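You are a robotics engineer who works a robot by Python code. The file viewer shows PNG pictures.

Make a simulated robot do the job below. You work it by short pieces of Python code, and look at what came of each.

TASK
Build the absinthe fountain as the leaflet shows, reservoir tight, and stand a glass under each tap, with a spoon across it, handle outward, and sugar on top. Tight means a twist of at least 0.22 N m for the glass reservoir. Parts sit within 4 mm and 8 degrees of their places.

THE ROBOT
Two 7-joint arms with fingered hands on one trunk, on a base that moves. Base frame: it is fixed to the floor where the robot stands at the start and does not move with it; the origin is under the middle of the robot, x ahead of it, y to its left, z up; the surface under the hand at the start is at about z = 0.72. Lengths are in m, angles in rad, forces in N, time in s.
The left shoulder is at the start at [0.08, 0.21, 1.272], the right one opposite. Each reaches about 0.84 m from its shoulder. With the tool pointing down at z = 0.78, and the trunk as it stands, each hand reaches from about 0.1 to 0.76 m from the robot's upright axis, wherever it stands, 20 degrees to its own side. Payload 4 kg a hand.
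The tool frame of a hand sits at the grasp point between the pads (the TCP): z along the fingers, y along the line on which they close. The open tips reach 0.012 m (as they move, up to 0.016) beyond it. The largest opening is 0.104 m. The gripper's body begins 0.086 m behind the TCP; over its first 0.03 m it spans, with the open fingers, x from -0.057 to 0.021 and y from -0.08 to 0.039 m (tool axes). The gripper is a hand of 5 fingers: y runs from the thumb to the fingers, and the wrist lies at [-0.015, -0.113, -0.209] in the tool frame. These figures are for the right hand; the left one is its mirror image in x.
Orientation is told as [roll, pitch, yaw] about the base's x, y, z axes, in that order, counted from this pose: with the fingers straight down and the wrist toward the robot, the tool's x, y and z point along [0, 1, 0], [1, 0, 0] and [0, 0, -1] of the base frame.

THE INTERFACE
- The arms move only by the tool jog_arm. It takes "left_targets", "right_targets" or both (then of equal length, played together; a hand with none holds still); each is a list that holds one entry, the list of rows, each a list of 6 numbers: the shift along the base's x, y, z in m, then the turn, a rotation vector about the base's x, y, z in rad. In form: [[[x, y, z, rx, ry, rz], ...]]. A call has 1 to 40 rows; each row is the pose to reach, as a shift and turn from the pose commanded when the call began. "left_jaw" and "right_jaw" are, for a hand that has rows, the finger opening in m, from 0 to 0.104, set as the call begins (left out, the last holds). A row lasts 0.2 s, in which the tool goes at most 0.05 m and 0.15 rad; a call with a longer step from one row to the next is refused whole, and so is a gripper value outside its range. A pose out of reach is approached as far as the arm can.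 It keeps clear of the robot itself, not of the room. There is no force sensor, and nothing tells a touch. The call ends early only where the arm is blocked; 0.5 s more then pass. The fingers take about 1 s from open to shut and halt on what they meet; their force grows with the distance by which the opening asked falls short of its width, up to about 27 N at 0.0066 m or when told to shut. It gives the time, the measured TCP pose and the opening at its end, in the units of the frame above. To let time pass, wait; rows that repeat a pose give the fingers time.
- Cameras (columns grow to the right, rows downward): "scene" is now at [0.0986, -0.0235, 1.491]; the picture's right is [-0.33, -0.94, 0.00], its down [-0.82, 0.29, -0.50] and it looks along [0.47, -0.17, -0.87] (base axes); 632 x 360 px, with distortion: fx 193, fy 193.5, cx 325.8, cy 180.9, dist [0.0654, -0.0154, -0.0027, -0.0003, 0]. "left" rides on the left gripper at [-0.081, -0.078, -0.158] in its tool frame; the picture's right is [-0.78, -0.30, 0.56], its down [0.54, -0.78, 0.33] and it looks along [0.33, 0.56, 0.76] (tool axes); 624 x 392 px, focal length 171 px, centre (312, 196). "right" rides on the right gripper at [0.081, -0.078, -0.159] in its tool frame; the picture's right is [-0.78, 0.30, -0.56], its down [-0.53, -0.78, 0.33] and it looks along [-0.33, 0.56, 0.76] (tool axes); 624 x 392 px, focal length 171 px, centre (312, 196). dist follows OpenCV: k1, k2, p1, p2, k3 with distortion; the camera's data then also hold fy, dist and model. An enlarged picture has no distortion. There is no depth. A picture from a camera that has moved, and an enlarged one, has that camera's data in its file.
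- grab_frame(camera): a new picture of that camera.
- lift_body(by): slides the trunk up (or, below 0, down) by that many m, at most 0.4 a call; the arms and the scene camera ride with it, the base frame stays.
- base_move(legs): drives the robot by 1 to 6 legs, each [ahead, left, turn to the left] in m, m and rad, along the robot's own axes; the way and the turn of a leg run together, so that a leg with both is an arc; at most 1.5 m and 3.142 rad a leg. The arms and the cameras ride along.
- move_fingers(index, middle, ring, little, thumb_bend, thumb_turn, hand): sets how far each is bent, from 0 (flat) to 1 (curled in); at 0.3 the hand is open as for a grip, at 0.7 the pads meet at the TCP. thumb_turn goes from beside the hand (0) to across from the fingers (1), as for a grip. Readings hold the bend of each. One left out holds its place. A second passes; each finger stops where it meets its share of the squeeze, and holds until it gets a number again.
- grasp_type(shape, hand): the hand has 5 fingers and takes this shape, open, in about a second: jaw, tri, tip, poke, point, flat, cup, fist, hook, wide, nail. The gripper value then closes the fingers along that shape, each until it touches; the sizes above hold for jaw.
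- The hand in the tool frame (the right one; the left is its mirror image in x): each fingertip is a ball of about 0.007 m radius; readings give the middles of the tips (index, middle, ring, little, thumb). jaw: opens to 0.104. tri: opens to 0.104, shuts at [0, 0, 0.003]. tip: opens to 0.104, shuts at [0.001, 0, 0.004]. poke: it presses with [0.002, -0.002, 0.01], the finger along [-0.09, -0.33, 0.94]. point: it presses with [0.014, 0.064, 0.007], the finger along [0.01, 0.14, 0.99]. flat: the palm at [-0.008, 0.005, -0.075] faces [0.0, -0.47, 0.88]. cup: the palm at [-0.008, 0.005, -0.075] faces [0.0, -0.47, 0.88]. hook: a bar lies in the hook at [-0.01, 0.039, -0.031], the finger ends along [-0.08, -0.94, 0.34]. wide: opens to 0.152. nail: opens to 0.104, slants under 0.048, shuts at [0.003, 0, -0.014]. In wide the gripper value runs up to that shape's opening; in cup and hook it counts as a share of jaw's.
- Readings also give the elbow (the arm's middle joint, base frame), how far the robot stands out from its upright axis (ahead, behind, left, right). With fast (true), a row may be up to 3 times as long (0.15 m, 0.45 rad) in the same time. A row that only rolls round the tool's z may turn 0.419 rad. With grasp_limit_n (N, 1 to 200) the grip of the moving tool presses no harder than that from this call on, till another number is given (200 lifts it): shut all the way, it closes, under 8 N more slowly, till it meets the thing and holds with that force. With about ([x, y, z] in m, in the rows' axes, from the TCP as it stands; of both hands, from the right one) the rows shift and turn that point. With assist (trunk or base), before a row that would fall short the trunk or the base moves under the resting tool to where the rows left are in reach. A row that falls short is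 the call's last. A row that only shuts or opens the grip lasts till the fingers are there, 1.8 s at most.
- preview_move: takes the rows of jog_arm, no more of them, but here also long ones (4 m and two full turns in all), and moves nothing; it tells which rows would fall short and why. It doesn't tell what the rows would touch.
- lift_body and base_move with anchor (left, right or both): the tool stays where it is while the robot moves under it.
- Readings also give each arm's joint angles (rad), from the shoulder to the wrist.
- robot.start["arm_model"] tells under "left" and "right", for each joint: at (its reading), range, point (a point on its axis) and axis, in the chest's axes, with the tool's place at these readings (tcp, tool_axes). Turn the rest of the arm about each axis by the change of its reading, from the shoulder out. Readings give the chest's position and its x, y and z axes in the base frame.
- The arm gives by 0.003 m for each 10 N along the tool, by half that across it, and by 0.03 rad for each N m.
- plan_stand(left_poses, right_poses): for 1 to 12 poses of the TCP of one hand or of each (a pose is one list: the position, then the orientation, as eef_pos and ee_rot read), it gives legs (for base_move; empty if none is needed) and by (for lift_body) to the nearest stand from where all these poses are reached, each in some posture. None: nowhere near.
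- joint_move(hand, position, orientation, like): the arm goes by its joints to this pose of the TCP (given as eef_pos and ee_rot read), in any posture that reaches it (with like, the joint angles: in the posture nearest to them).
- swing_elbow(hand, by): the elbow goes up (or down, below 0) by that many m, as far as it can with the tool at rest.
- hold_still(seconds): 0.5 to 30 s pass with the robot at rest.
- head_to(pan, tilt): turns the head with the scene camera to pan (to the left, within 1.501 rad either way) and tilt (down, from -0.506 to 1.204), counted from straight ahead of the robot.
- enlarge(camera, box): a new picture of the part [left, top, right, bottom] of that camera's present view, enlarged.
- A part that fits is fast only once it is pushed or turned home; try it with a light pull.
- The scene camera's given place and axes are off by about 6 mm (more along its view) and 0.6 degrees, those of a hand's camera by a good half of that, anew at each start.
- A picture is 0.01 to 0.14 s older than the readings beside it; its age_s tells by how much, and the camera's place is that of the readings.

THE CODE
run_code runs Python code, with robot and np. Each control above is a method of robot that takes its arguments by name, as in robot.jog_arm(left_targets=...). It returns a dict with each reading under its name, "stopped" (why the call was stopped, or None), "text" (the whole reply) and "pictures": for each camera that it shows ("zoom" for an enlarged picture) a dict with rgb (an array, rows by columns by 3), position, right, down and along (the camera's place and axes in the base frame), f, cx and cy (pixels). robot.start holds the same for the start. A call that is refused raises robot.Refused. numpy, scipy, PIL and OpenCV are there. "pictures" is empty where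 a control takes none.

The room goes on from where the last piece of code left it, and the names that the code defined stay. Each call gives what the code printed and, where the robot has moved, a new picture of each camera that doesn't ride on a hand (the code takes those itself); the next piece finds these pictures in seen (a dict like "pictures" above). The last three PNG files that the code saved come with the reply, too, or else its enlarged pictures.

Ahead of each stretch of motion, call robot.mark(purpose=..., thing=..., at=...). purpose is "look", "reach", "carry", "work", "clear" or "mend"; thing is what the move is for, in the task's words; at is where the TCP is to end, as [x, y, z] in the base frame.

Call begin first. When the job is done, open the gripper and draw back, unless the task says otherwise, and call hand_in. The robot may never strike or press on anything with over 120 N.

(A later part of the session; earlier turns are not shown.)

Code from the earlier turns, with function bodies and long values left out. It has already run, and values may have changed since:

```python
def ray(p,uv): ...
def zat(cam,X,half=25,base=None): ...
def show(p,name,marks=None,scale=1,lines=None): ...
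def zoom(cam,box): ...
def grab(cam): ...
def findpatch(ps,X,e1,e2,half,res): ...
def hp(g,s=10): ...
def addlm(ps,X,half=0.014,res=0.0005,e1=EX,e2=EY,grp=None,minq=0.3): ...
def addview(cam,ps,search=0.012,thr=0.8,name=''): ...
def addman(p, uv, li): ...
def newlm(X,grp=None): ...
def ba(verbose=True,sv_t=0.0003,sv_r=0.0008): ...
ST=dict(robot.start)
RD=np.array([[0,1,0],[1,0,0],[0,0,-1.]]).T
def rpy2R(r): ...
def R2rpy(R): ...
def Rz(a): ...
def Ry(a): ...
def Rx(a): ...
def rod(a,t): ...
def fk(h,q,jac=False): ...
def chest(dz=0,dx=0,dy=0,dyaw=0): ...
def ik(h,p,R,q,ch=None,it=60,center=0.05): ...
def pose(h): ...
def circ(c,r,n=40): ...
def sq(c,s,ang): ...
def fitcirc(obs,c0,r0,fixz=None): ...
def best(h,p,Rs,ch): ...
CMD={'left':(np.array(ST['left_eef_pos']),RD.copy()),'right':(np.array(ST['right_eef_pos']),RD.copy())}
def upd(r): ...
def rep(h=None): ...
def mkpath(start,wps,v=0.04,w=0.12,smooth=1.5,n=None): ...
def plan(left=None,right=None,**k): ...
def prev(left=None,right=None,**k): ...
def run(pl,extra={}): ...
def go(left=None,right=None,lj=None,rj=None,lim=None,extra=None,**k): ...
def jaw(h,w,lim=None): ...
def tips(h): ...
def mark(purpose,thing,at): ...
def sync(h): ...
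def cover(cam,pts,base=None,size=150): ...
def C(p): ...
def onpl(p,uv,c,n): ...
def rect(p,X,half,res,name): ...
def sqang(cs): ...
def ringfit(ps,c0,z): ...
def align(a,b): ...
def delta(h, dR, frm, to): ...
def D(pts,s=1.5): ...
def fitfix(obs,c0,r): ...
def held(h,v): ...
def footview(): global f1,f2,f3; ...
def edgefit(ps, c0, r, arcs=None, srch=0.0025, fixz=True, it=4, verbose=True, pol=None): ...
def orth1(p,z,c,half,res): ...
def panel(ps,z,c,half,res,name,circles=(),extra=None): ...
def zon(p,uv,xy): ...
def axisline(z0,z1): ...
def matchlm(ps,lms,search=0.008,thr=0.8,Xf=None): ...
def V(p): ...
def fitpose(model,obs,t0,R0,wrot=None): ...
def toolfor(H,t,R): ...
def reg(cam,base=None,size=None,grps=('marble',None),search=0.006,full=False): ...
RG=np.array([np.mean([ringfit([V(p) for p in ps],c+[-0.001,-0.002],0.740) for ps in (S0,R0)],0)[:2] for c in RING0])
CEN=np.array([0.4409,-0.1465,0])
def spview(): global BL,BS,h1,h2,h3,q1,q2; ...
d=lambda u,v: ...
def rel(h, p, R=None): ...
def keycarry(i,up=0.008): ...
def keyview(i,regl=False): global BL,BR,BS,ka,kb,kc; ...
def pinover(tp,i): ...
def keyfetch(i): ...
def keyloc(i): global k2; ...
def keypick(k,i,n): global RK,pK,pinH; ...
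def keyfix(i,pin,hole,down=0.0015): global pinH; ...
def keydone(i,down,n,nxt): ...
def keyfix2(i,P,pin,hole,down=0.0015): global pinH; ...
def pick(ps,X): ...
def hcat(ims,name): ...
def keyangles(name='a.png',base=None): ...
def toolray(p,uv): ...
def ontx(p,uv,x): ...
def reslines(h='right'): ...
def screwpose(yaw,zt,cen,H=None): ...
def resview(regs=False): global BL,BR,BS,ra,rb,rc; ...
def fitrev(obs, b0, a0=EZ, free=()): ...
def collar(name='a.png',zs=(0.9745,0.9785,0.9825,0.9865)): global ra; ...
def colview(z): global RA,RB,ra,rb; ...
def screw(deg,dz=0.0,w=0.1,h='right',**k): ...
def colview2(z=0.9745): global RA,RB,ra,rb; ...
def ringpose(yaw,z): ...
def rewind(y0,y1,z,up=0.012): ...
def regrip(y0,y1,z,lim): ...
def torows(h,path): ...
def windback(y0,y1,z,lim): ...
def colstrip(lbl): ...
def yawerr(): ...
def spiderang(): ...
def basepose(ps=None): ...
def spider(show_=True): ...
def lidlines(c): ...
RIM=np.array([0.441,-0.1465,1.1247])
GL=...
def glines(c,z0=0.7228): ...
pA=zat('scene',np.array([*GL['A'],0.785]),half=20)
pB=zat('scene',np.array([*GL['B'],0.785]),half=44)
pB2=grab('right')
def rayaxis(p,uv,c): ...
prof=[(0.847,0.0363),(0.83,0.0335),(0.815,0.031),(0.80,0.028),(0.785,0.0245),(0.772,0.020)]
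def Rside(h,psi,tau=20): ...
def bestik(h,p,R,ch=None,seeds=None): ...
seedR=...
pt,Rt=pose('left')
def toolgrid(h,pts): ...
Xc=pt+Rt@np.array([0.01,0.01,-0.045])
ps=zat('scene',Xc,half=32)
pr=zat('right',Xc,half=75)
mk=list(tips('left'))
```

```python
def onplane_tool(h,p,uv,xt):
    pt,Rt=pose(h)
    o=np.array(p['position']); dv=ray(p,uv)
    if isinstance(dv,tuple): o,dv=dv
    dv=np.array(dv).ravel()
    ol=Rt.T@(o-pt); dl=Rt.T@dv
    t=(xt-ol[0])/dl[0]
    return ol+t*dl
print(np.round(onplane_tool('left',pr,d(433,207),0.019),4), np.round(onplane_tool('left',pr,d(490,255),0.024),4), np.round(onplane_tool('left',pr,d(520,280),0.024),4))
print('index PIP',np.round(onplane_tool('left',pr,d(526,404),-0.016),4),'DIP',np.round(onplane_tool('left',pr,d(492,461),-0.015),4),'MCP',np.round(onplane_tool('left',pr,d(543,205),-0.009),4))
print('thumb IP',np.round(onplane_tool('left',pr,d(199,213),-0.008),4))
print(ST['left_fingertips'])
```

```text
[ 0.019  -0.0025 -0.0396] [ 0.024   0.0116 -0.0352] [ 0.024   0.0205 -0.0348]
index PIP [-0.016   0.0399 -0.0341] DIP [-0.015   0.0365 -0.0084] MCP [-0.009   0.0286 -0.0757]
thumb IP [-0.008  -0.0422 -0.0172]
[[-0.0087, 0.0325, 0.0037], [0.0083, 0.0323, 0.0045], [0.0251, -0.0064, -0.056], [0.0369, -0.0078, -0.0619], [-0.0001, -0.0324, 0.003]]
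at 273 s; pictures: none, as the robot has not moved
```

```python
def pv(h,wps,verbose=True):
    rows=torows(h,[(np.array(w[0],float),w[1]) for w in wps])
    r=robot.preview_move(**{h+'_targets':[rows]})
    t=r['text']
    print(t[:900])
    return r
def side(h,c,z,psi,back=0.0,tau=20,up=0.0):
    R=Rside(h,psi,tau)
    f=np.array([np.cos(np.radians(psi)),np.sin(np.radians(psi)),0])
    return (np.array([c[0],c[1],z])-f*back+np.array([0,0,up]),R)
FLr,NLr,NRr,FRr=[np.array(x) for x in RG]
from scipy.spatial.transform import Rotation as Rot, Slerp
def slerp(R0,R1,s):
    return (Rot.from_matrix(R0)*Rot.from_rotvec(s*(Rot.from_matrix(R0).inv()*Rot.from_matrix(R1)).as_rotvec())).as_matrix()
p0,R0=CMD['right']
RC=Rside('right',15)
w=[(np.array([0.33,-0.44,1.08]),slerp(R0,RC,0.35)),(np.array([0.22,-0.53,0.96]),slerp(R0,RC,0.75)),side('right',GL['C'],0.82,15,0.07,up=0.04),side('right',GL['C'],0.82,15),side('right',GL['C'],0.86,15),
   side('right',(0.27,-0.36),0.87,35),side('right',(0.28,-0.20),0.865,55),side('right',NLr,0.86,55,0.06),side('right',NLr,0.85,55),side('right',NLr,0.836,55)]
_=pv('right',w)
for psi in (40,55,70,85):
    q,e,m,J=bestik('right',*side('right',NLr,0.836,psi),seeds=seedR)
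    print(psi,np.round(q,2),round(e,4),round(m,2),'elbow',np.round(J[3],2),'wrist',np.round(J[5],2))
```

```text
every row is in reach
right fingertips at the last pose, as now bent (base frame): [[0.441, -0.119, 0.847], [0.438, -0.123, 0.83], [0.433, -0.131, 0.817], [0.413, -0.146, 0.807], [0.303, -0.027, 0.842]]
40 [-0.51 -0.52 -0.33  1.57  1.23  0.71  0.23] 0.0 0.63 elbow [-0.05 -0.29  1.02] wrist [ 0.15 -0.11  0.89]
55 [-0.66 -0.57 -0.06  1.61  0.88  0.38  0.56] 0.0 0.58 elbow [-0.05 -0.31  1.03] wrist [ 0.17 -0.16  0.89]
70 [ 0.4  -0.57 -0.22  1.6   1.56 -0.8  -0.69] 0.0 0.58 elbow [-0.06 -0.14  1.03] wrist [ 0.2  -0.21  0.89]
85 [ 0.1  -0.39 -0.02  1.53  1.51 -0.97 -0.55] 0.0 0.77 elbow [-0.03 -0.19  1.  ] wrist [ 0.25 -0.25  0.89]
at 273 s; pictures: scene
```

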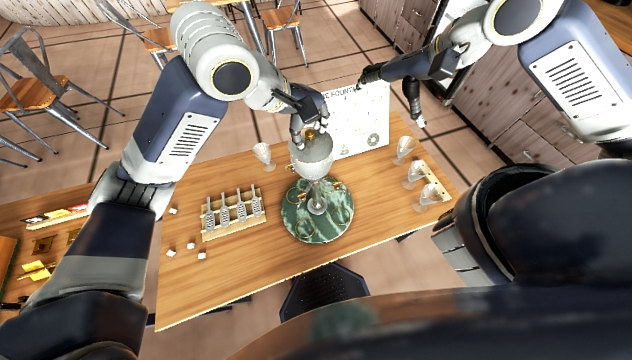

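```python
seedL=[[-0.3,0.4,0.2,1.7,-0.3,-0.6,0.0],[0.1,0.8,-0.6,0.8,1.2,-0.6,-1.0],[0.1,0.8,-0.6,0.8,-1.2,-0.6,1.0],[0.1,0.8,-0.6,0.8,1.2,0.6,1.0],[0.1,0.8,-0.6,0.8,-1.2,0.6,-1.0]]
for psi in (-20,-35,-50,-60,-70,-80):
    q,e,m,J=bestik('left',*side('left',GL['A'],0.82,psi),seeds=seedL)
    print(psi,np.round(q,2),round(e,4),round(m,2),'elbow',np.round(J[3],2),'wrist',np.round(J[5],2))
for psi in (-50,-65,-80):
    q,e,m,J=bestik('left',*side('left',FLr,0.836,psi),seeds=seedL)
    print('FL',psi,np.round(q,2),round(e,4),round(m,2),'elbow',np.round(J[3],2),'wrist',np.round(J[5],2))
p0,R0=CMD['left']
RA=Rside('left',-55)
wA=[(p0+[0,0,0.035],R0),(np.array([0.52,-0.02,1.19]),slerp(R0,RA,0.25)),(np.array([0.62,0.04,1.03]),slerp(R0,RA,0.65)),side('left',GL['A'],0.82,-55,0.075,up=0.045),side('left',GL['A'],0.82,-55)]
wF=[side('left',GL['A'],0.858,-55),side('left',(0.60,-0.05),0.858,-70),side('left',FLr,0.856,-75),side('left',FLr,0.836,-75),side('left',FLr,0.84,-75,0.08)]
_=pv('left',wA+wF)
```

```text
-20 [-0.57  0.68  0.24  0.32  1.29  0.9   0.31] 0.0 0.28 elbow [0.29 0.08 1.02] wrist [ 0.5  -0.07  0.88]
-35 [-0.41  0.49  0.02  0.61  1.35  0.59  0.22] 0.0 0.58 elbow [0.26 0.13 1.  ] wrist [ 0.5  -0.01  0.88]
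-50 [-0.76  0.7   1.54  0.7   1.69 -0.38 -1.33] 0.0 0.66 elbow [0.26 0.03 1.04] wrist [0.52 0.05 0.88]
-60 [-0.59  0.6   1.17  0.67  1.5  -0.43 -0.94] 0.0 0.63 elbow [0.27 0.07 1.02] wrist [0.53 0.08 0.88]
-70 [-0.34  0.58  0.81  0.57  1.44 -0.55 -0.77] 0.0 0.54 elbow [0.29 0.11 1.01] wrist [0.56 0.12 0.88]
-80 [-0.14  0.68  0.69  0.37  1.32 -0.72 -0.78] 0.0 0.34 elbow [0.32 0.13 1.03] wrist [0.59 0.14 0.88]
FL -50 [-0.3  -0.09 -0.42  1.32  1.55  0.64 -0.03] 0.0 1.06 elbow [0.12 0.22 0.97] wrist [ 0.31 -0.    0.89]
FL -65 [-0.06 -0.15 -0.38  1.37  1.05  0.15  0.29] 0.0 1.0 elbow [0.1  0.21 0.98] wrist [0.34 0.05 0.89]
FL -80 [-0.47 -0.1   0.17  1.33  1.76 -0.28 -0.47] 0.0 1.05 elbow [0.12 0.22 0.97] wrist [0.38 0.1  0.89]
every row is in reach
left fingertips at the last pose, as now bent (base frame): [[0.537, -0.004, 0.848], [0.535, 0.002, 0.831], [0.482, 0.051, 0.836], [0.478, 0.06, 0.827], [0.473, -0.017, 0.84]]
at 273 s; pictures: scene
```

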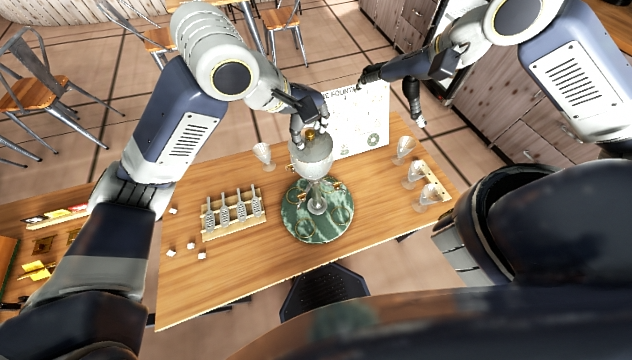

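```python
from scipy.spatial import cKDTree
def revcloud(c,prof,n=24,dz=0.005):
    P=[]
    for (z0,r0),(z1,r1) in zip(prof[:-1],prof[1:]):
        k=max(2,int(np.hypot(z1-z0,r1-r0)/dz)+1)
        for s in np.linspace(0,1,k):
            z=z0+(z1-z0)*s; r_=r0+(r1-r0)*s
            m=max(8,int(2*np.pi*r_/dz))
            a=np.linspace(0,2*np.pi,m,endpoint=False)
            P.append(np.column_stack([c[0]+r_*np.cos(a),c[1]+r_*np.sin(a),np.full(m,z)]))
    return np.vstack(P)
GPROF=[(0,0.032),(0.004,0.030),(0.008,0.007),(0.03,0.007),(0.049,0.019),(0.077,0.027),(0.107,0.033),(0.1242,0.0363)]
def glasscloud(c,z0): return revcloud(c,[(z0+a,b) for a,b in GPROF])
def fountain():
    P=[revcloud(CEN,[(0.7384,0.036),(0.752,0.034),(0.765,0.018),(0.94,0.018),(0.96,0.026),(0.99,0.026),(1.0,0.03),(1.03,0.053),(1.07,0.057),(1.127,0.055),(1.145,0.01),(1.17,0.012)])]
    for k in range(4):
        a=np.radians(37.2+90*k); u=np.array([np.cos(a),np.sin(a)])
        for rr in np.arange(0.02,0.106,0.006): P.append(revcloud(CEN[:2]+u*rr,[(0.954,0.005),(0.967,0.005)]))
        P.append(revcloud(CEN[:2]+u*0.078,[(0.948,0.011),(0.975,0.011),(0.978,0.018),(0.995,0.018)]))
        P.append(revcloud(CEN[:2]+u*0.105,[(0.942,0.005),(0.96,0.005)]))
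    return np.vstack(P)
def leaflet():
    a=np.array([0.633,-0.193,0.7228]); b=np.array([0.58,-0.61,0.7228]); up=np.array([0.147,-0.02,0.262])
    S,T=np.meshgrid(np.linspace(0,1,50),np.linspace(0,1,35))
    return a+S.reshape(-1,1)*(b-a)+T.reshape(-1,1)*up
OB={'fountain':fountain(),'leaflet':leaflet(),'marble':revcloud(CEN,[(0.7228,0.15),(0.7384,0.15),(0.7384,0.02)],dz=0.008)}
for k in GL: OB['g'+k]=glasscloud(GL[k],0.7228)
def handsph(h,w):
    e=w/2+0.0075
    S=[]
    for x in (0.009,-0.009):
        S+=[('tip',(x,e,0.004),0.0075),('dip',(x,e+0.005,-0.009),0.0085),('mid',(x,0.5*(e+0.005)+0.5*(0.022+e*0.55),-0.021),0.0085),('pip',(x,0.022+e*0.55,-0.034),0.009),('prox',(x,0.025+e*0.28,-0.055),0.0095),('mcp',(x,0.029,-0.076),0.012)]
    S+=[('thumb',(0,-e,0.003),0.008),('thIP',(0,-e-0.010,-0.017),0.011),('th2',(0,-0.02-e*0.75,-0.04),0.013),('th3',(0,-0.035-e*0.4,-0.065),0.018),('th4',(0,-0.055,-0.095),0.024)]
    S+=[('ring',(-0.025,0.0,-0.040),0.0085),('ringP',(-0.026,0.022,-0.035),0.009),('lit',(-0.039,0.0,-0.05),0.008),('litP',(-0.042,0.018,-0.046),0.0085),('litM',(-0.045,0.02,-0.085),0.013)]
    S+=[('palm',(-0.017,0.005,-0.095),0.034),('palm2',(-0.017,-0.035,-0.12),0.04),('neck',(-0.015,-0.07,-0.16),0.042),('wrist',(-0.015,-0.113,-0.209),0.058),('cam',(0.085,-0.082,-0.166),0.028),('brk',(0.045,-0.095,-0.18),0.018)]
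    m=np.array([1 if h=='right' else -1,1,1])
    return [s[0] for s in S],np.array([np.array(s[1])*m for s in S]),np.array([s[2] for s in S])
TREE={}
def trees():
    for k,v in OB.items():
        if k not in TREE or TREE[k][0] is not v: TREE[k]=(v,cKDTree(v))
    return {k:TREE[k][1] for k in OB}
def clear(h,path,w,skip=(),extra=None,arm=True,q0=None,ch=None,thr=0.04):
    nm,C,Rr=handsph(h,w)
    if extra is not None:
        nm=nm+['held']*len(extra); C=np.vstack([C,extra]); Rr=np.concatenate([Rr,np.zeros(len(extra))])
    T=trees(); best={}
    q=np.array(ST[h+'_joint angles']) if q0 is None else np.array(q0)
    for i,(p,R) in enumerate(path):
        X=p+C@R.T; rr=Rr; n2=nm
        if arm:
            q,e,m,J=ik(h,p,R,q,ch if ch is not None else chest(),it=30)
            A=np.array([J[5]+(J[3]-J[5])*s for s in np.linspace(0.15,1,6)]+[J[3]+(J[1]-J[3])*s for s in np.linspace(0.25,0.75,3)])
            X=np.vstack([X,A]); rr=np.concatenate([Rr,np.full(len(A),0.06)]); n2=nm+['arm']*len(A)
        for k,t in T.items():
            if k in skip: continue
            dd=t.query(X)[0]-rr; j=np.argmin(dd)
            if k not in best or dd[j]<best[k][0]: best[k]=(dd[j],n2[j],i)
        dd=X[:,2]-rr-0.7228; j=np.argmin(dd)
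        if 'table' not in best or dd[j]<best['table'][0]: best['table']=(dd[j],n2[j],i)
    print(h,len(path),'rows:',{k:(round(float(v[0])*1000),v[1],v[2]) for k,v in best.items() if v[0]<thr})
    return q
RA=Rside('left',-60)
wA=[(p0+[0,0,0.035],R0,0.02),(np.array([0.52,-0.01,1.19]),slerp(R0,RA,0.25)),(np.array([0.62,0.06,1.03]),slerp(R0,RA,0.65)),side('left',GL['A'],0.82,-60,0.075,up=0.045),side('left',GL['A'],0.82,-60,0.05,up=0.018)+(0.02,),side('left',GL['A'],0.82,-60,0.0015)+(0.015,)]
pathA=mkpath(CMD['left'],wA)
qA=clear('left',pathA,0.09)
wF=[side('left',GL['A'],0.856,-60)+(0.02,),side('left',(0.60,-0.05),0.858,-70),side('left',FLr,0.854,-75),side('left',FLr,0.836,-75)]
def heldglass(h,psi=0):
    p,R=side(h,(0,0),0.82,psi,0.0015)
    return (glasscloud((0,0),0.7228)[::7]-p)@R
_=clear('left',mkpath(pathA[-1],wF),0.062,skip=('gA',),extra=heldglass('left'),q0=qA)
```

```text
left 25 rows: {'fountain': (22, 'thumb', 0), 'gA': (10, 'ring', 24)}
left 10 rows: {'fountain': (39, 'held', 9), 'marble': (2, 'held', 9), 'table': (6, 'held', 0)}
at 273 s; pictures: none, as the robot has not moved
```

```python
mark('clear','lid',list(p0+[0,0,0.035]))
r=go(left=[(p0+[0,0,0.035],R0,0.025)])
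mark('reach','glass',[*GL['A'],0.82])
r=go(left=wA[1:5],lj=0.09)
rep('left')
pl=grab('left')
show(pl,'a.png',lines=glines(GL['A']),marks=list(tips('left')),scale=2)
ps=zat('scene',np.array([*GL['A'],0.80]),half=30)
show(ps,'b.png',lines=glines(GL['A']),scale=1.5)
ps=zat('scene',RIM,half=32)
show(ps,'c.png',lines=[circ(RIM+[0,0,0.002],0.055)],scale=1.5)
```

```text
left [0.7073 0.0083 0.8388] [-70.1  -0.1  30.1] w 0.0904 err mm [ 0.3 -0.3  0.8] deg [-0.01 -0.14  0.08] q [0.096, 0.288, -0.222, 0.949, 2.077, -0.147, -0.698]
t 279.0 stopped None chest [0.0533, -0.0042, 1.2704] [0.0496, -0.0037, -0.133]
at 279 s; pictures: scene, a.png, b.png, c.png
```

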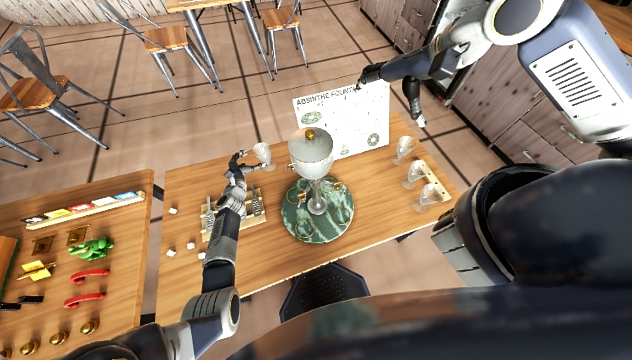

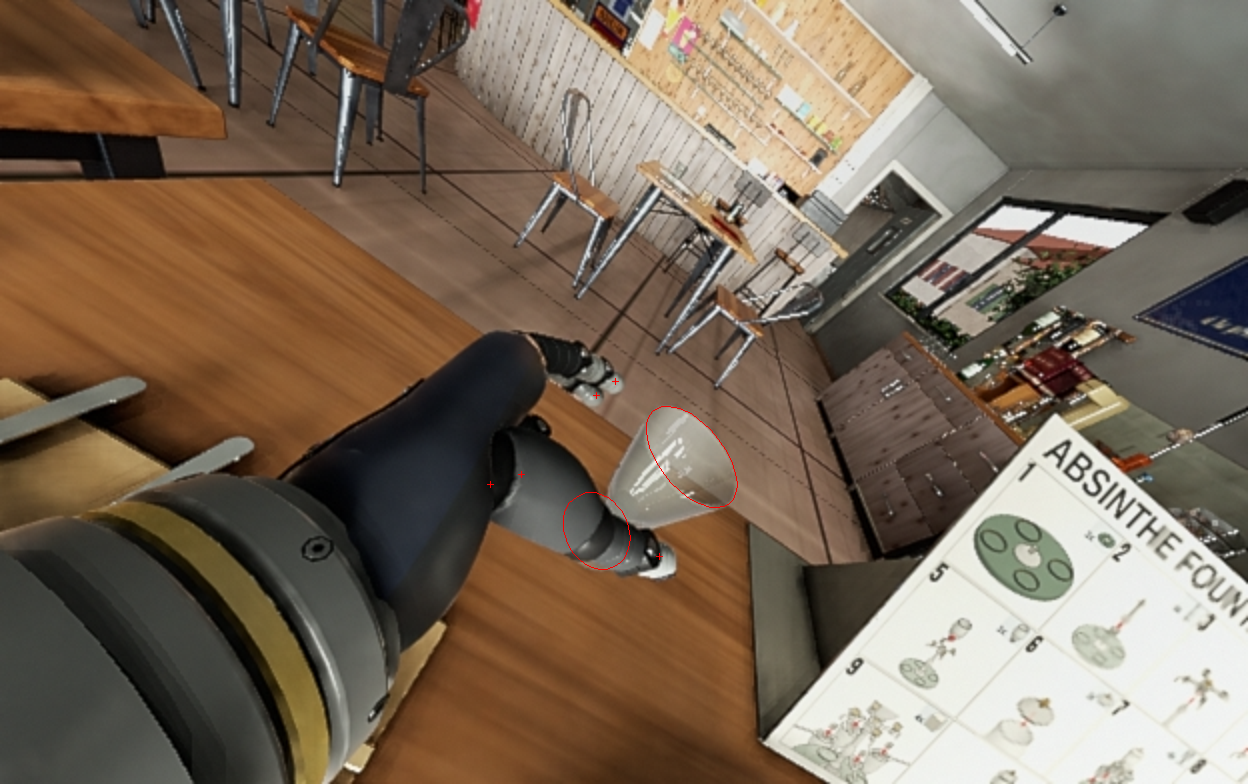

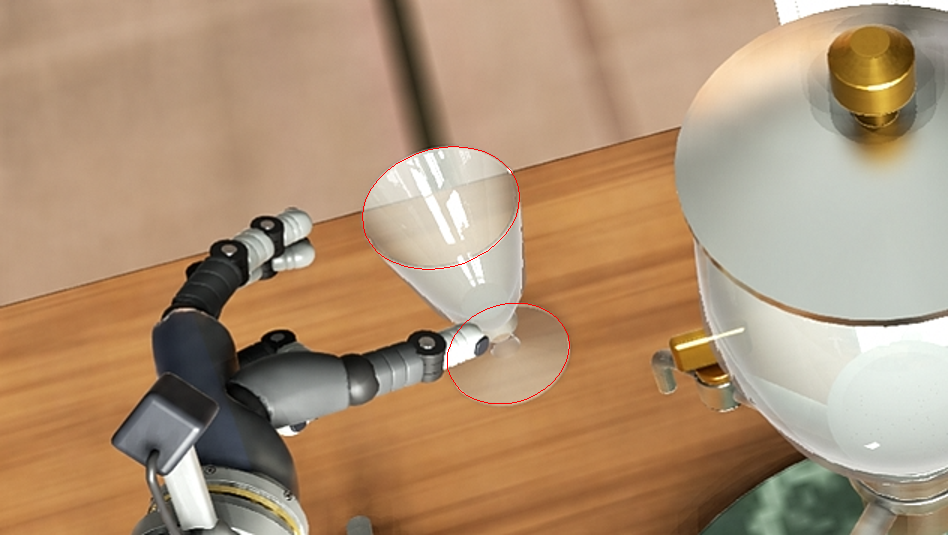

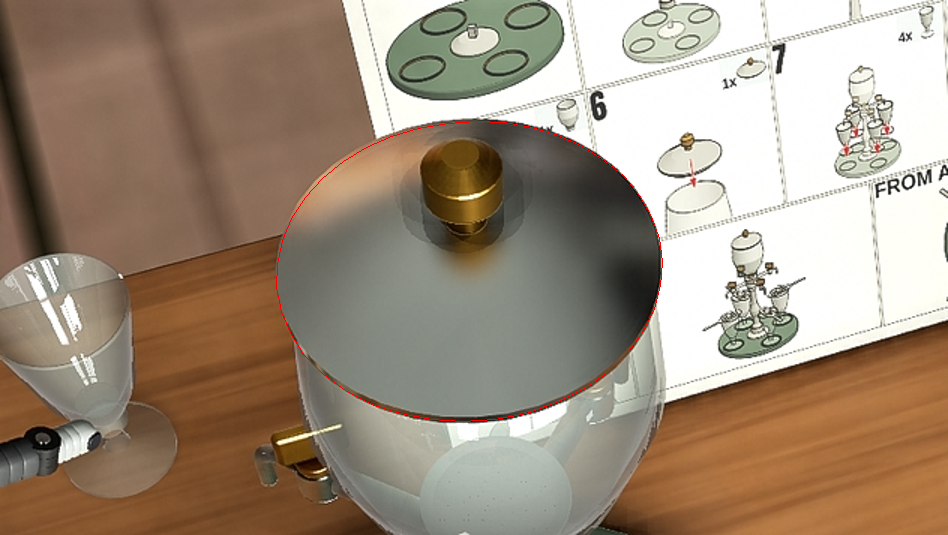

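```python
r=go(left=[wA[5]])
rep('left')
r=jaw('left',0.0,lim=10)
rep('left'); print(ST['left_fingertips']); print(tips('left'))
pl=zat('left',np.array([*GL['A'],0.80]),half=70)
show(pl,'a.png',lines=glines(GL['A']),marks=list(tips('left')),scale=1.5)
ps=zat('scene',np.array([*GL['A'],0.80]),half=22)
show(ps,'b.png',lines=glines(GL['A']),scale=1.5)
```

```text
left [ 0.7327 -0.0339  0.819 ] [-70.   0.  30.] w 0.0904 err mm [ 1.5 -0.5 -1. ] deg [0.04 0.02 0.02] q [-0.26, 0.447, 0.243, 0.679, 2.361, -0.225, -1.175]
t 280.5 stopped None chest [0.0534, -0.0044, 1.2704] [0.0496, -0.0037, -0.133]
left [ 0.7328 -0.0338  0.8187] [-70.   0.  30.] w 0.0565 err mm [ 1.6 -0.4 -1.3] deg [0.04 0.02 0.02] q [-0.26, 0.447, 0.243, 0.679, 2.361, -0.225, -1.175]
t 282.6 stopped None chest [0.0536, -0.0045, 1.2704] [0.0496, -0.0037, -0.133]
[[-0.0081, 0.0359, 0.0038], [0.0088, 0.0359, 0.0035], [0.0262, -0.0071, -0.06], [0.0359, -0.0085, -0.0671], [0.0, -0.0371, 0.0034]]
[[ 0.7671 -0.0213  0.825 ]
 [ 0.764  -0.0161  0.8092]
 [ 0.694   0.0192  0.8146]
 [ 0.6877  0.0272  0.808 ]
 [ 0.7023 -0.0551  0.8175]]
at 283 s; pictures: scene, a.png, b.png
```

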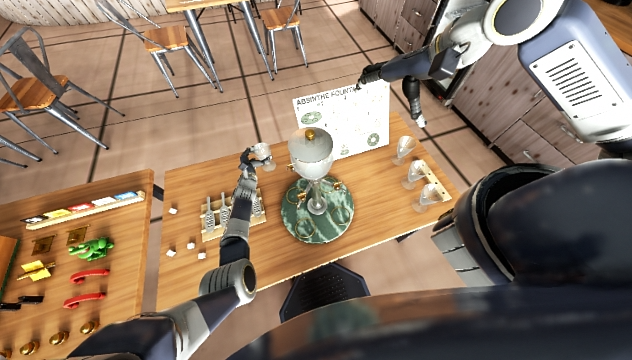

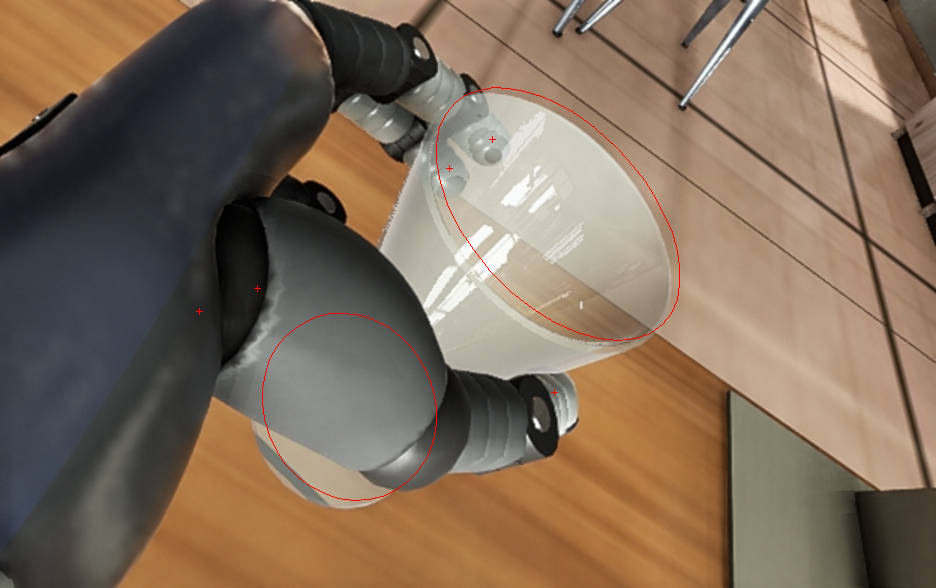

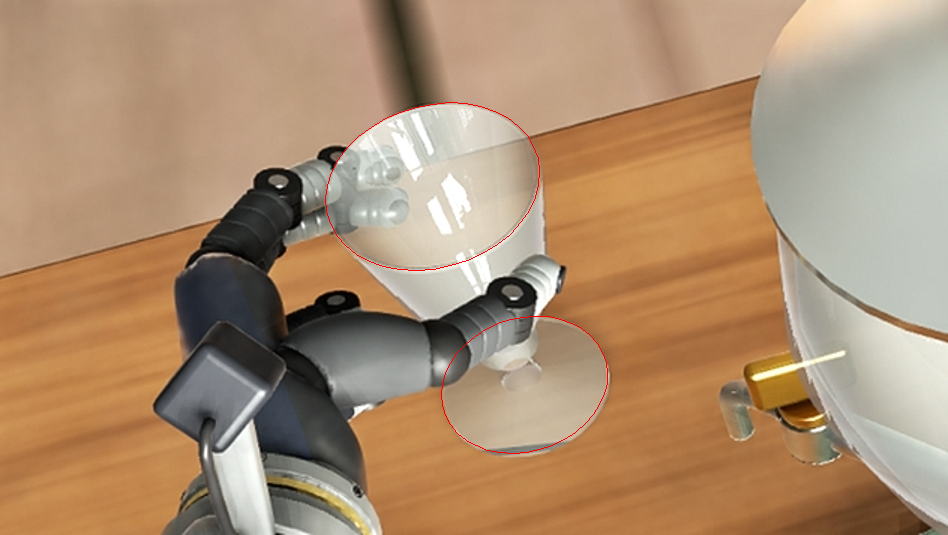

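```python
mark('carry','glass',[*FLr,0.835])
ptA,RtA=pose('left')
r=go(left=[side('left',GL['A'],0.845,-60,0.0015)+(0.015,),side('left',(0.70,-0.037),0.858,-62,0.0015)+(0.025,)])
rep('left'); print(ST['left_fingertips'])
pt,Rt=pose('left')
def gmodel(b,a):
    a=np.array(a)/np.linalg.norm(a); Rm=align(np.array([0,0,1.]),a)
    return [b+circ(np.array([0,0,0.1242]),0.0363)@Rm.T, b+circ(np.array([0,0,0.002]),0.032)@Rm.T]
bt=RtA.T@(np.array([*GL['A'],0.7228])-ptA); at_=RtA.T@np.array([0,0,1.])
b=pt+Rt@bt; a=Rt@at_
print(b,a)
ps=zat('scene',b+[0,0,0.065],half=22)
show(ps,'b.png',lines=gmodel(b,a),scale=1.5)
pl=zat('left',b+[0,0,0.077],half=70)
show(pl,'a.png',lines=gmodel(b,a),scale=1.5)
import inspect; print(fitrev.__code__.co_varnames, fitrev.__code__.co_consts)
```

```text
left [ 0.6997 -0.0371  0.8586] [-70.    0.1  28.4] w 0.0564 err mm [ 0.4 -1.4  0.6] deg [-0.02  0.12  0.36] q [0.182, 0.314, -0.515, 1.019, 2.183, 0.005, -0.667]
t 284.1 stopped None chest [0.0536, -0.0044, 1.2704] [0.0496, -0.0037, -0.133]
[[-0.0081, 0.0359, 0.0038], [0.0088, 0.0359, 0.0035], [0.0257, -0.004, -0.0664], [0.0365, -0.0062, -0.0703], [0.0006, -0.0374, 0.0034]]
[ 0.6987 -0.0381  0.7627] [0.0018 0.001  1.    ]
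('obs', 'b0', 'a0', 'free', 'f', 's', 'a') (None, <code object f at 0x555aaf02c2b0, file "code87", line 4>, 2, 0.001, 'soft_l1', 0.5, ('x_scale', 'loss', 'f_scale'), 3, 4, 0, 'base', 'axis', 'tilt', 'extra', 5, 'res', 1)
at 284 s; pictures: scene, b.png, a.png
```

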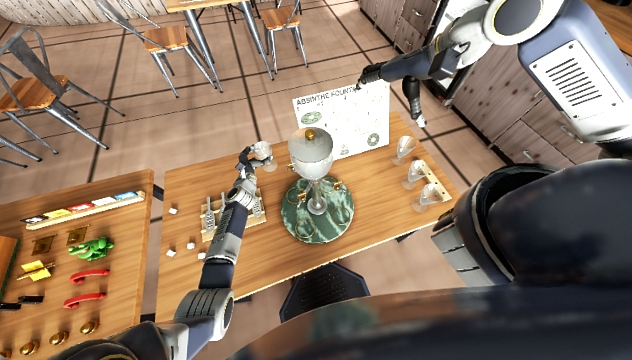

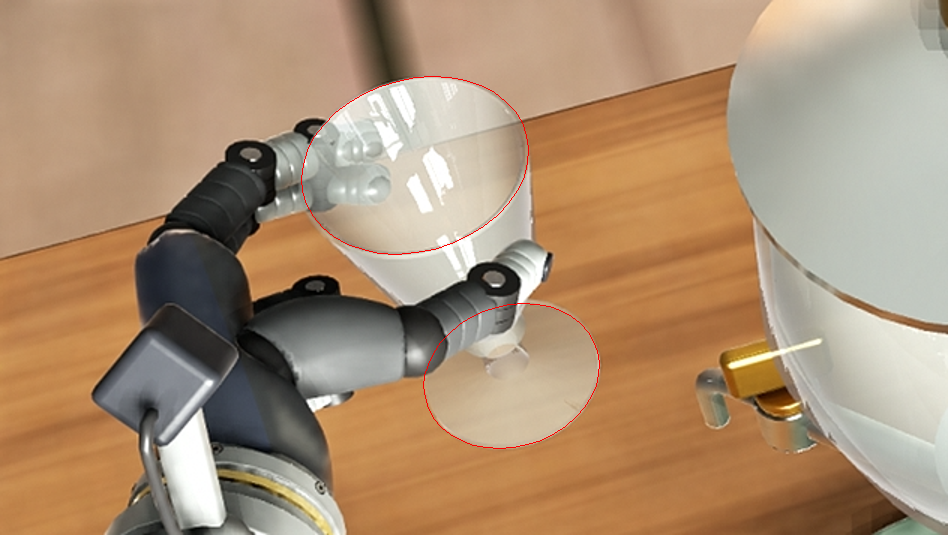

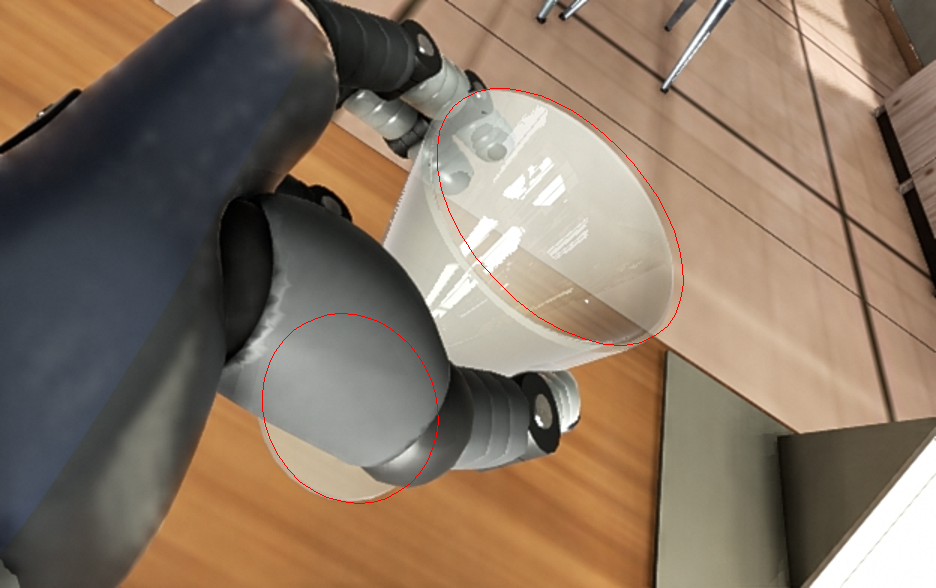

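```python
def footpose(h,c,zf,psi,bt,tau=20):
    R=Rside(h,psi,tau)
    return (np.array([c[0],c[1],zf])-R@bt,R)
btA=bt.copy()
w=[footpose('left',(0.60,-0.055),0.762,-70,btA),footpose('left',FLr,0.760,-75,btA)+(0.025,),footpose('left',FLr,0.748,-75,btA)+(0.012,)]
_=clear('left',mkpath(CMD['left'],w),0.058,skip=('gA',),extra=heldglass('left'))
r=go(left=w)
rep('left')
pt,Rt=pose('left'); b=pt+Rt@btA; a=Rt@at_; print(b,a)
ringL=lambda c:[circ(np.array([c[0],c[1],0.7405]),0.0375)]
ps=zat('scene',b+[0,0,0.03],half=22)
show(ps,'b.png',lines=gmodel(b,a)+ringL(FLr),scale=1.5)
pl=zat('left',b+[0,0,0.0],half=45)
show(pl,'a.png',lines=gmodel(b,a)+ringL(FLr),scale=1.5)
pr=zat('right',b+[0,0,0.0],half=25)
show(pr,'c.png',lines=gmodel(b,a)+ringL(FLr),scale=1.5)
```

```text
left 9 rows: {'marble': (9, 'held', 8), 'table': (24, 'held', 8)}
left [ 0.5267 -0.0817  0.8435] [-69.8   0.3  15.2] w 0.0567 err mm [ 1.1  0.8 -0.4] deg [0.08 0.32 0.18] q [0.216, -0.155, -0.463, 1.396, 1.621, -0.222, -0.403]
t 287.1 stopped None chest [0.0529, -0.0044, 1.2709] [0.0496, -0.0037, -0.133]
[ 0.5252 -0.0823  0.7476] [ 0.0053 -0.0006  1.    ]
at 287 s; pictures: scene, b.png, a.png, c.png
```

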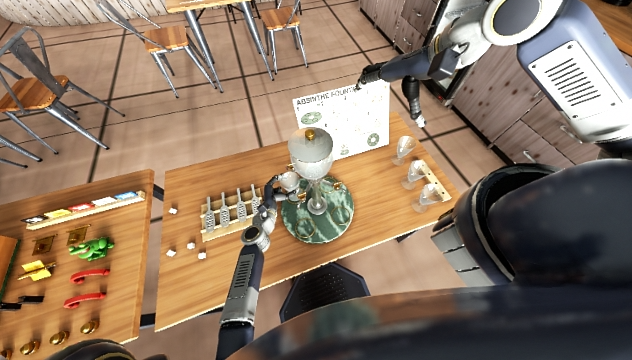

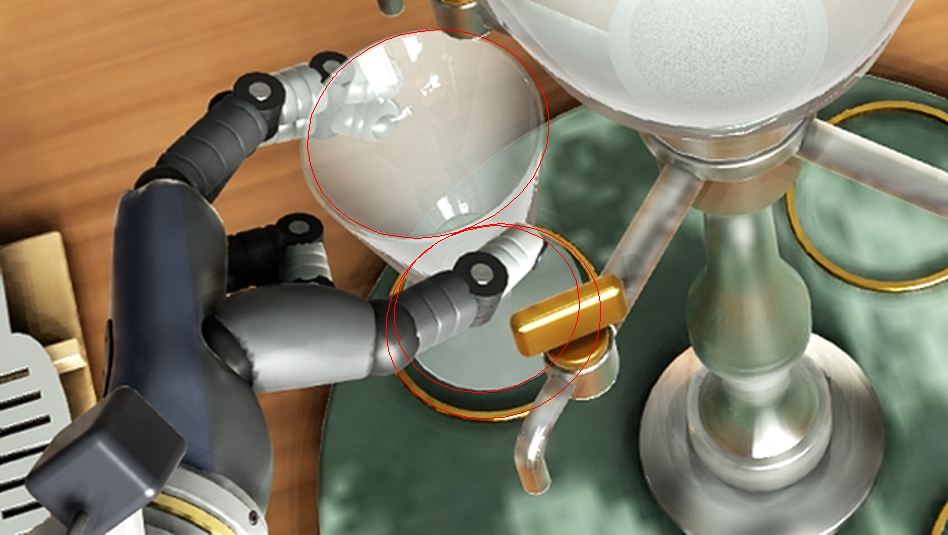

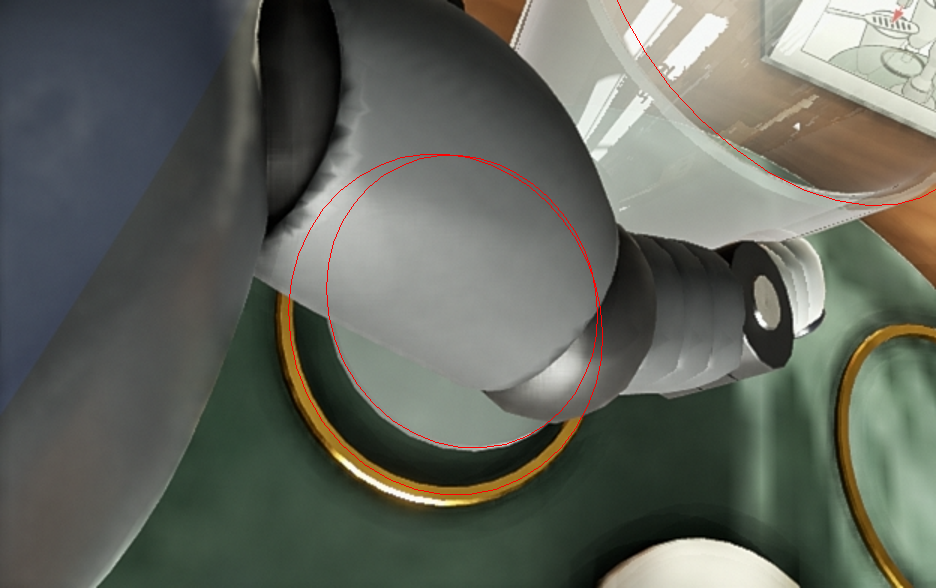

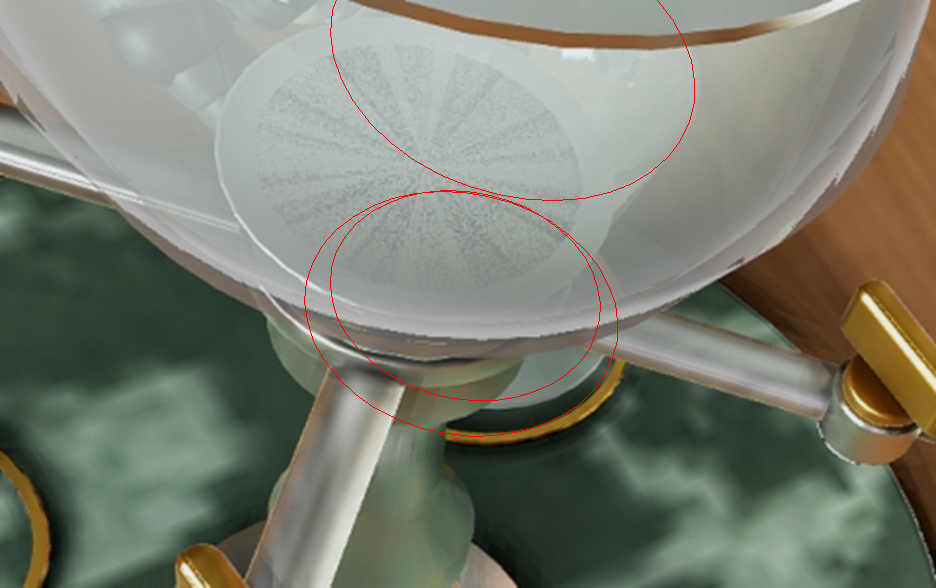

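```python
cA=FLr+np.array([-0.0012,-0.0014])
r=go(left=[footpose('left',cA,0.7445,-75,btA)+(0.004,),footpose('left',cA,0.7380,-75,btA)+(0.004,)])
rep('left')
pt,Rt=pose('left'); b=pt+Rt@btA; a=Rt@at_; print(b,a)
fin=lambda c: glines(c,0.7384)
ps=zat('scene',b+[0,0,0.05],half=22)
show(ps,'b.png',lines=fin(FLr)+ringL(FLr),scale=1.5)
pl=zat('left',b+[0,0,0.0],half=45)
show(pl,'a.png',lines=fin(FLr)+ringL(FLr),scale=1.5)
```

```text
left [ 0.525  -0.0836  0.835 ] [-69.8   0.2  15.2] w 0.0557 err mm [0.6 0.3 1.1] deg [0.11 0.21 0.18] q [0.248, -0.148, -0.501, 1.356, 1.772, -0.218, -0.557]
t 288.5 stopped None chest [0.0511, -0.0057, 1.271] [0.0496, -0.0037, -0.133]
[ 0.5237 -0.0842  0.7391] [ 0.0034 -0.0011  1.    ]
at 288 s; pictures: scene, b.png, a.png
```

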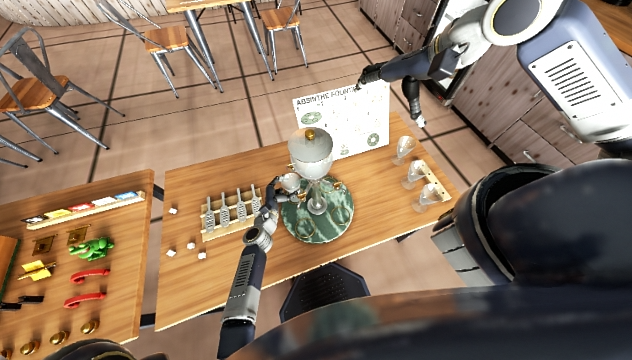

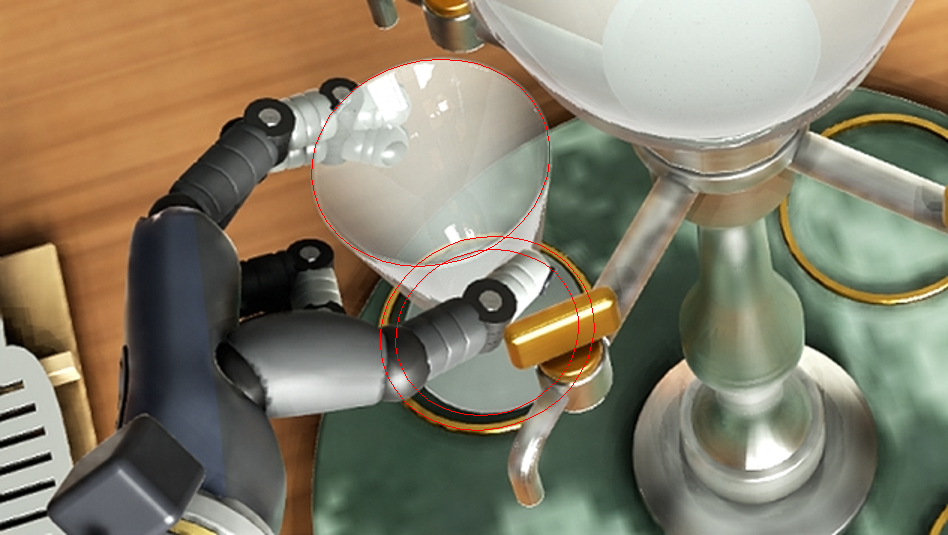

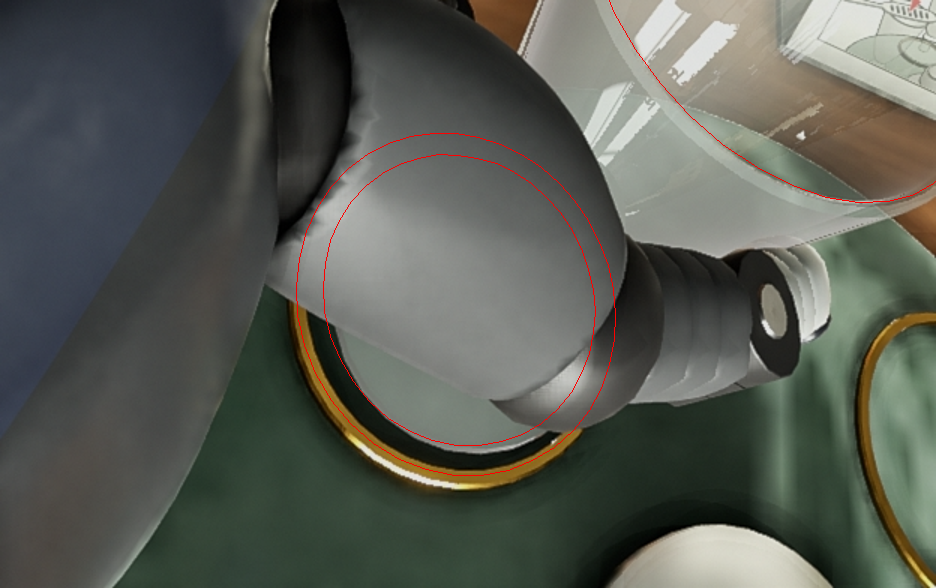

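```python
OB['gA']=glasscloud(FLr,0.7384)
pF,RF=footpose('left',cA,0.7373,-75,btA)
f=np.array([np.cos(np.radians(-75)),np.sin(np.radians(-75)),0])
RS=Rz(-97.8)@RD
wout=[(pF-f*0.07+[0,0,0.008],RF,0.025),(pF-f*0.12+[0.03,0,0.03],slerp(RF,RS,0.25)),(np.array([0.61,0.085,0.86]),slerp(RF,RS,0.8)),(np.array([0.63,0.08,0.83]),RS)]
_=clear('left',mkpath((pF,RF),wout),0.088,thr=0.06)
_=prev(left=wout)
```

```text
left 23 rows: {'fountain': (38, 'thumb', 0), 'gA': (11, 'tip', 0)}
23 rows: every row is in reach
left fingertips at the last pose, as now bent (base frame): [[0.616, 0.046, 0.827], [0.634, 0.044, 0.827], [0.656, 0.081, 0.896], [0.668, 0.081, 0.9], [0.635, 0.116, 0.828]]
at 288 s; pictures: scene
```

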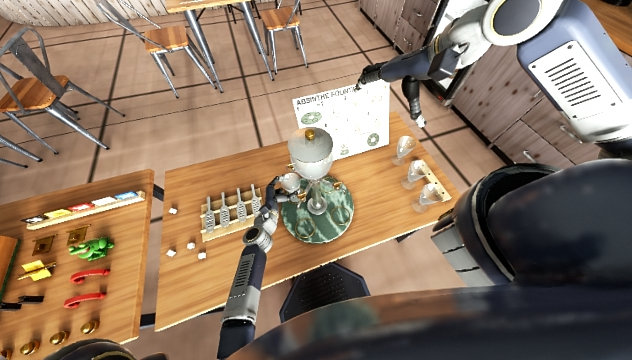

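```python
mark('clear','glass',[0.63,0.08,0.83])
r=go(left=[(pF,RF,0.002)])
r=jaw('left',0.088)
rep('left')
ps=zat('scene',np.array([*FLr,0.79]),half=22)
show(ps,'b.png',lines=fin(FLr)+ringL(FLr),scale=1.5)
assert ST['left_width']>0.08
r=go(left=wout)
rep('left')
ps=zat('scene',np.array([*FLr,0.79]),half=22)
show(ps,'c.png',lines=fin(FLr)+ringL(FLr),scale=1.5)
pl=grab('left'); show(pl,'a.png',scale=2,lines=fin(FLr))
```

```text
left [ 0.5251 -0.0832  0.8335] [-69.8   0.2  15.2] w 0.0882 err mm [0.7 0.7 0.3] deg [0.11 0.21 0.18] q [0.253, -0.148, -0.504, 1.351, 1.789, -0.22, -0.576]
t 290.5 stopped None chest [0.0511, -0.0056, 1.2709] [0.0496, -0.0037, -0.133]
left [0.6314 0.0813 0.8322] [ -0.1   0.1 -97.4] w 0.0882 err mm [1.4 1.3 2.2] deg [0.06 0.05 0.4 ] q [0.255, 0.803, -0.326, 0.705, 0.88, -1.524, -1.655]
t 295.5 stopped None chest [0.0528, -0.005, 1.2706] [0.0496, -0.0037, -0.133]
at 295 s; pictures: scene, b.png, c.png, a.png
```

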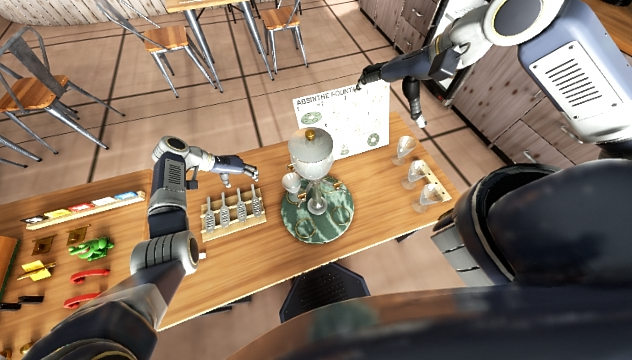

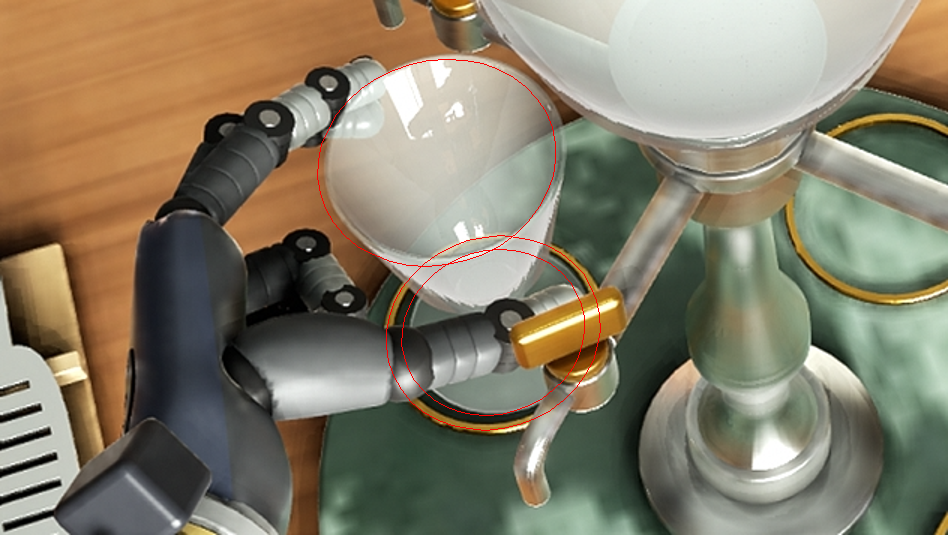

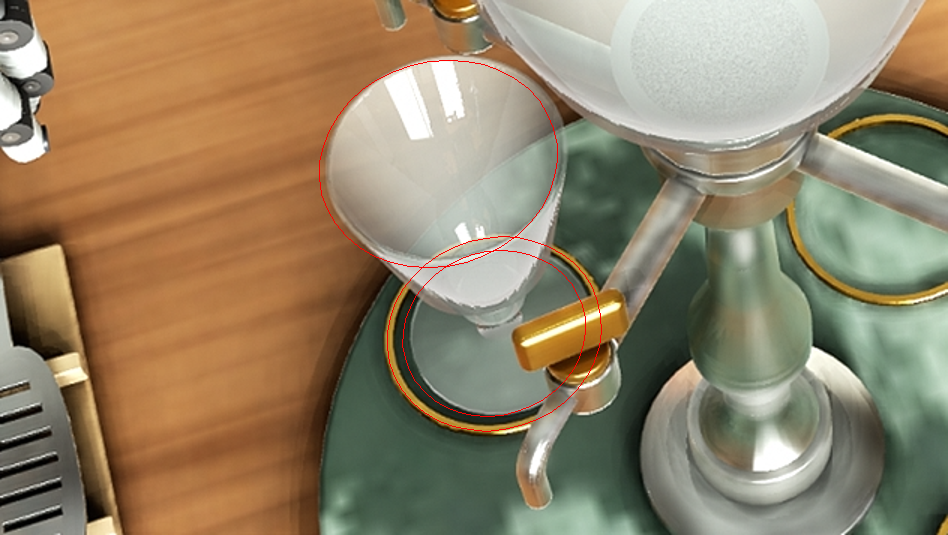

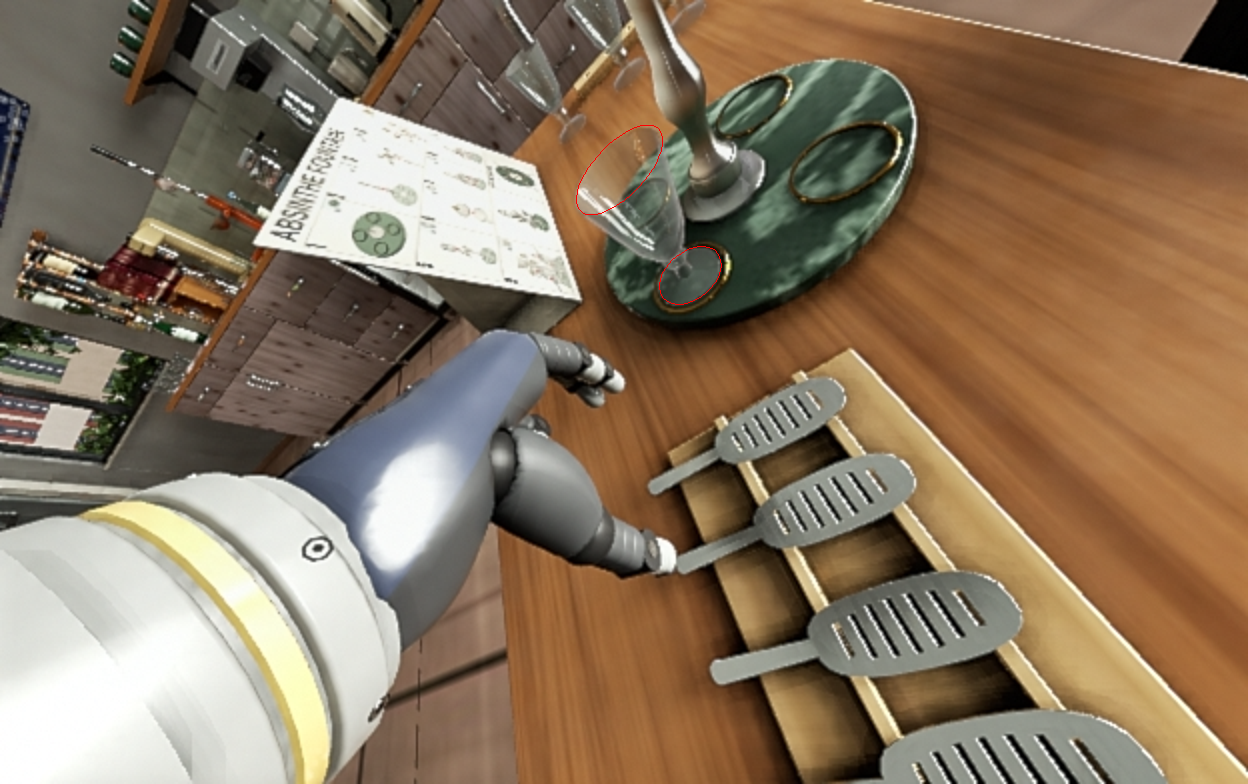

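```python
ps=zat('scene',np.array([*FLr,0.745]),half=11)
pl=zat('left',np.array([*FLr,0.745]),half=26)
show(ps,'a.png',scale=1.5); show(pl,'b.png',scale=1.5)
pl2=zat('left',np.array([*FLr,0.86]),half=40)
show(pl2,'c.png',scale=1.5)
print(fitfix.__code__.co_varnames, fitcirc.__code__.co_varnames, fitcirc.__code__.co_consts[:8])
```

```text
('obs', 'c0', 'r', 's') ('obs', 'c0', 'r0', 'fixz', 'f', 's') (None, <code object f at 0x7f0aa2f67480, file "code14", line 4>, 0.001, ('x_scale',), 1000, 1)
at 295 s; pictures: a.png, b.png, c.png
```

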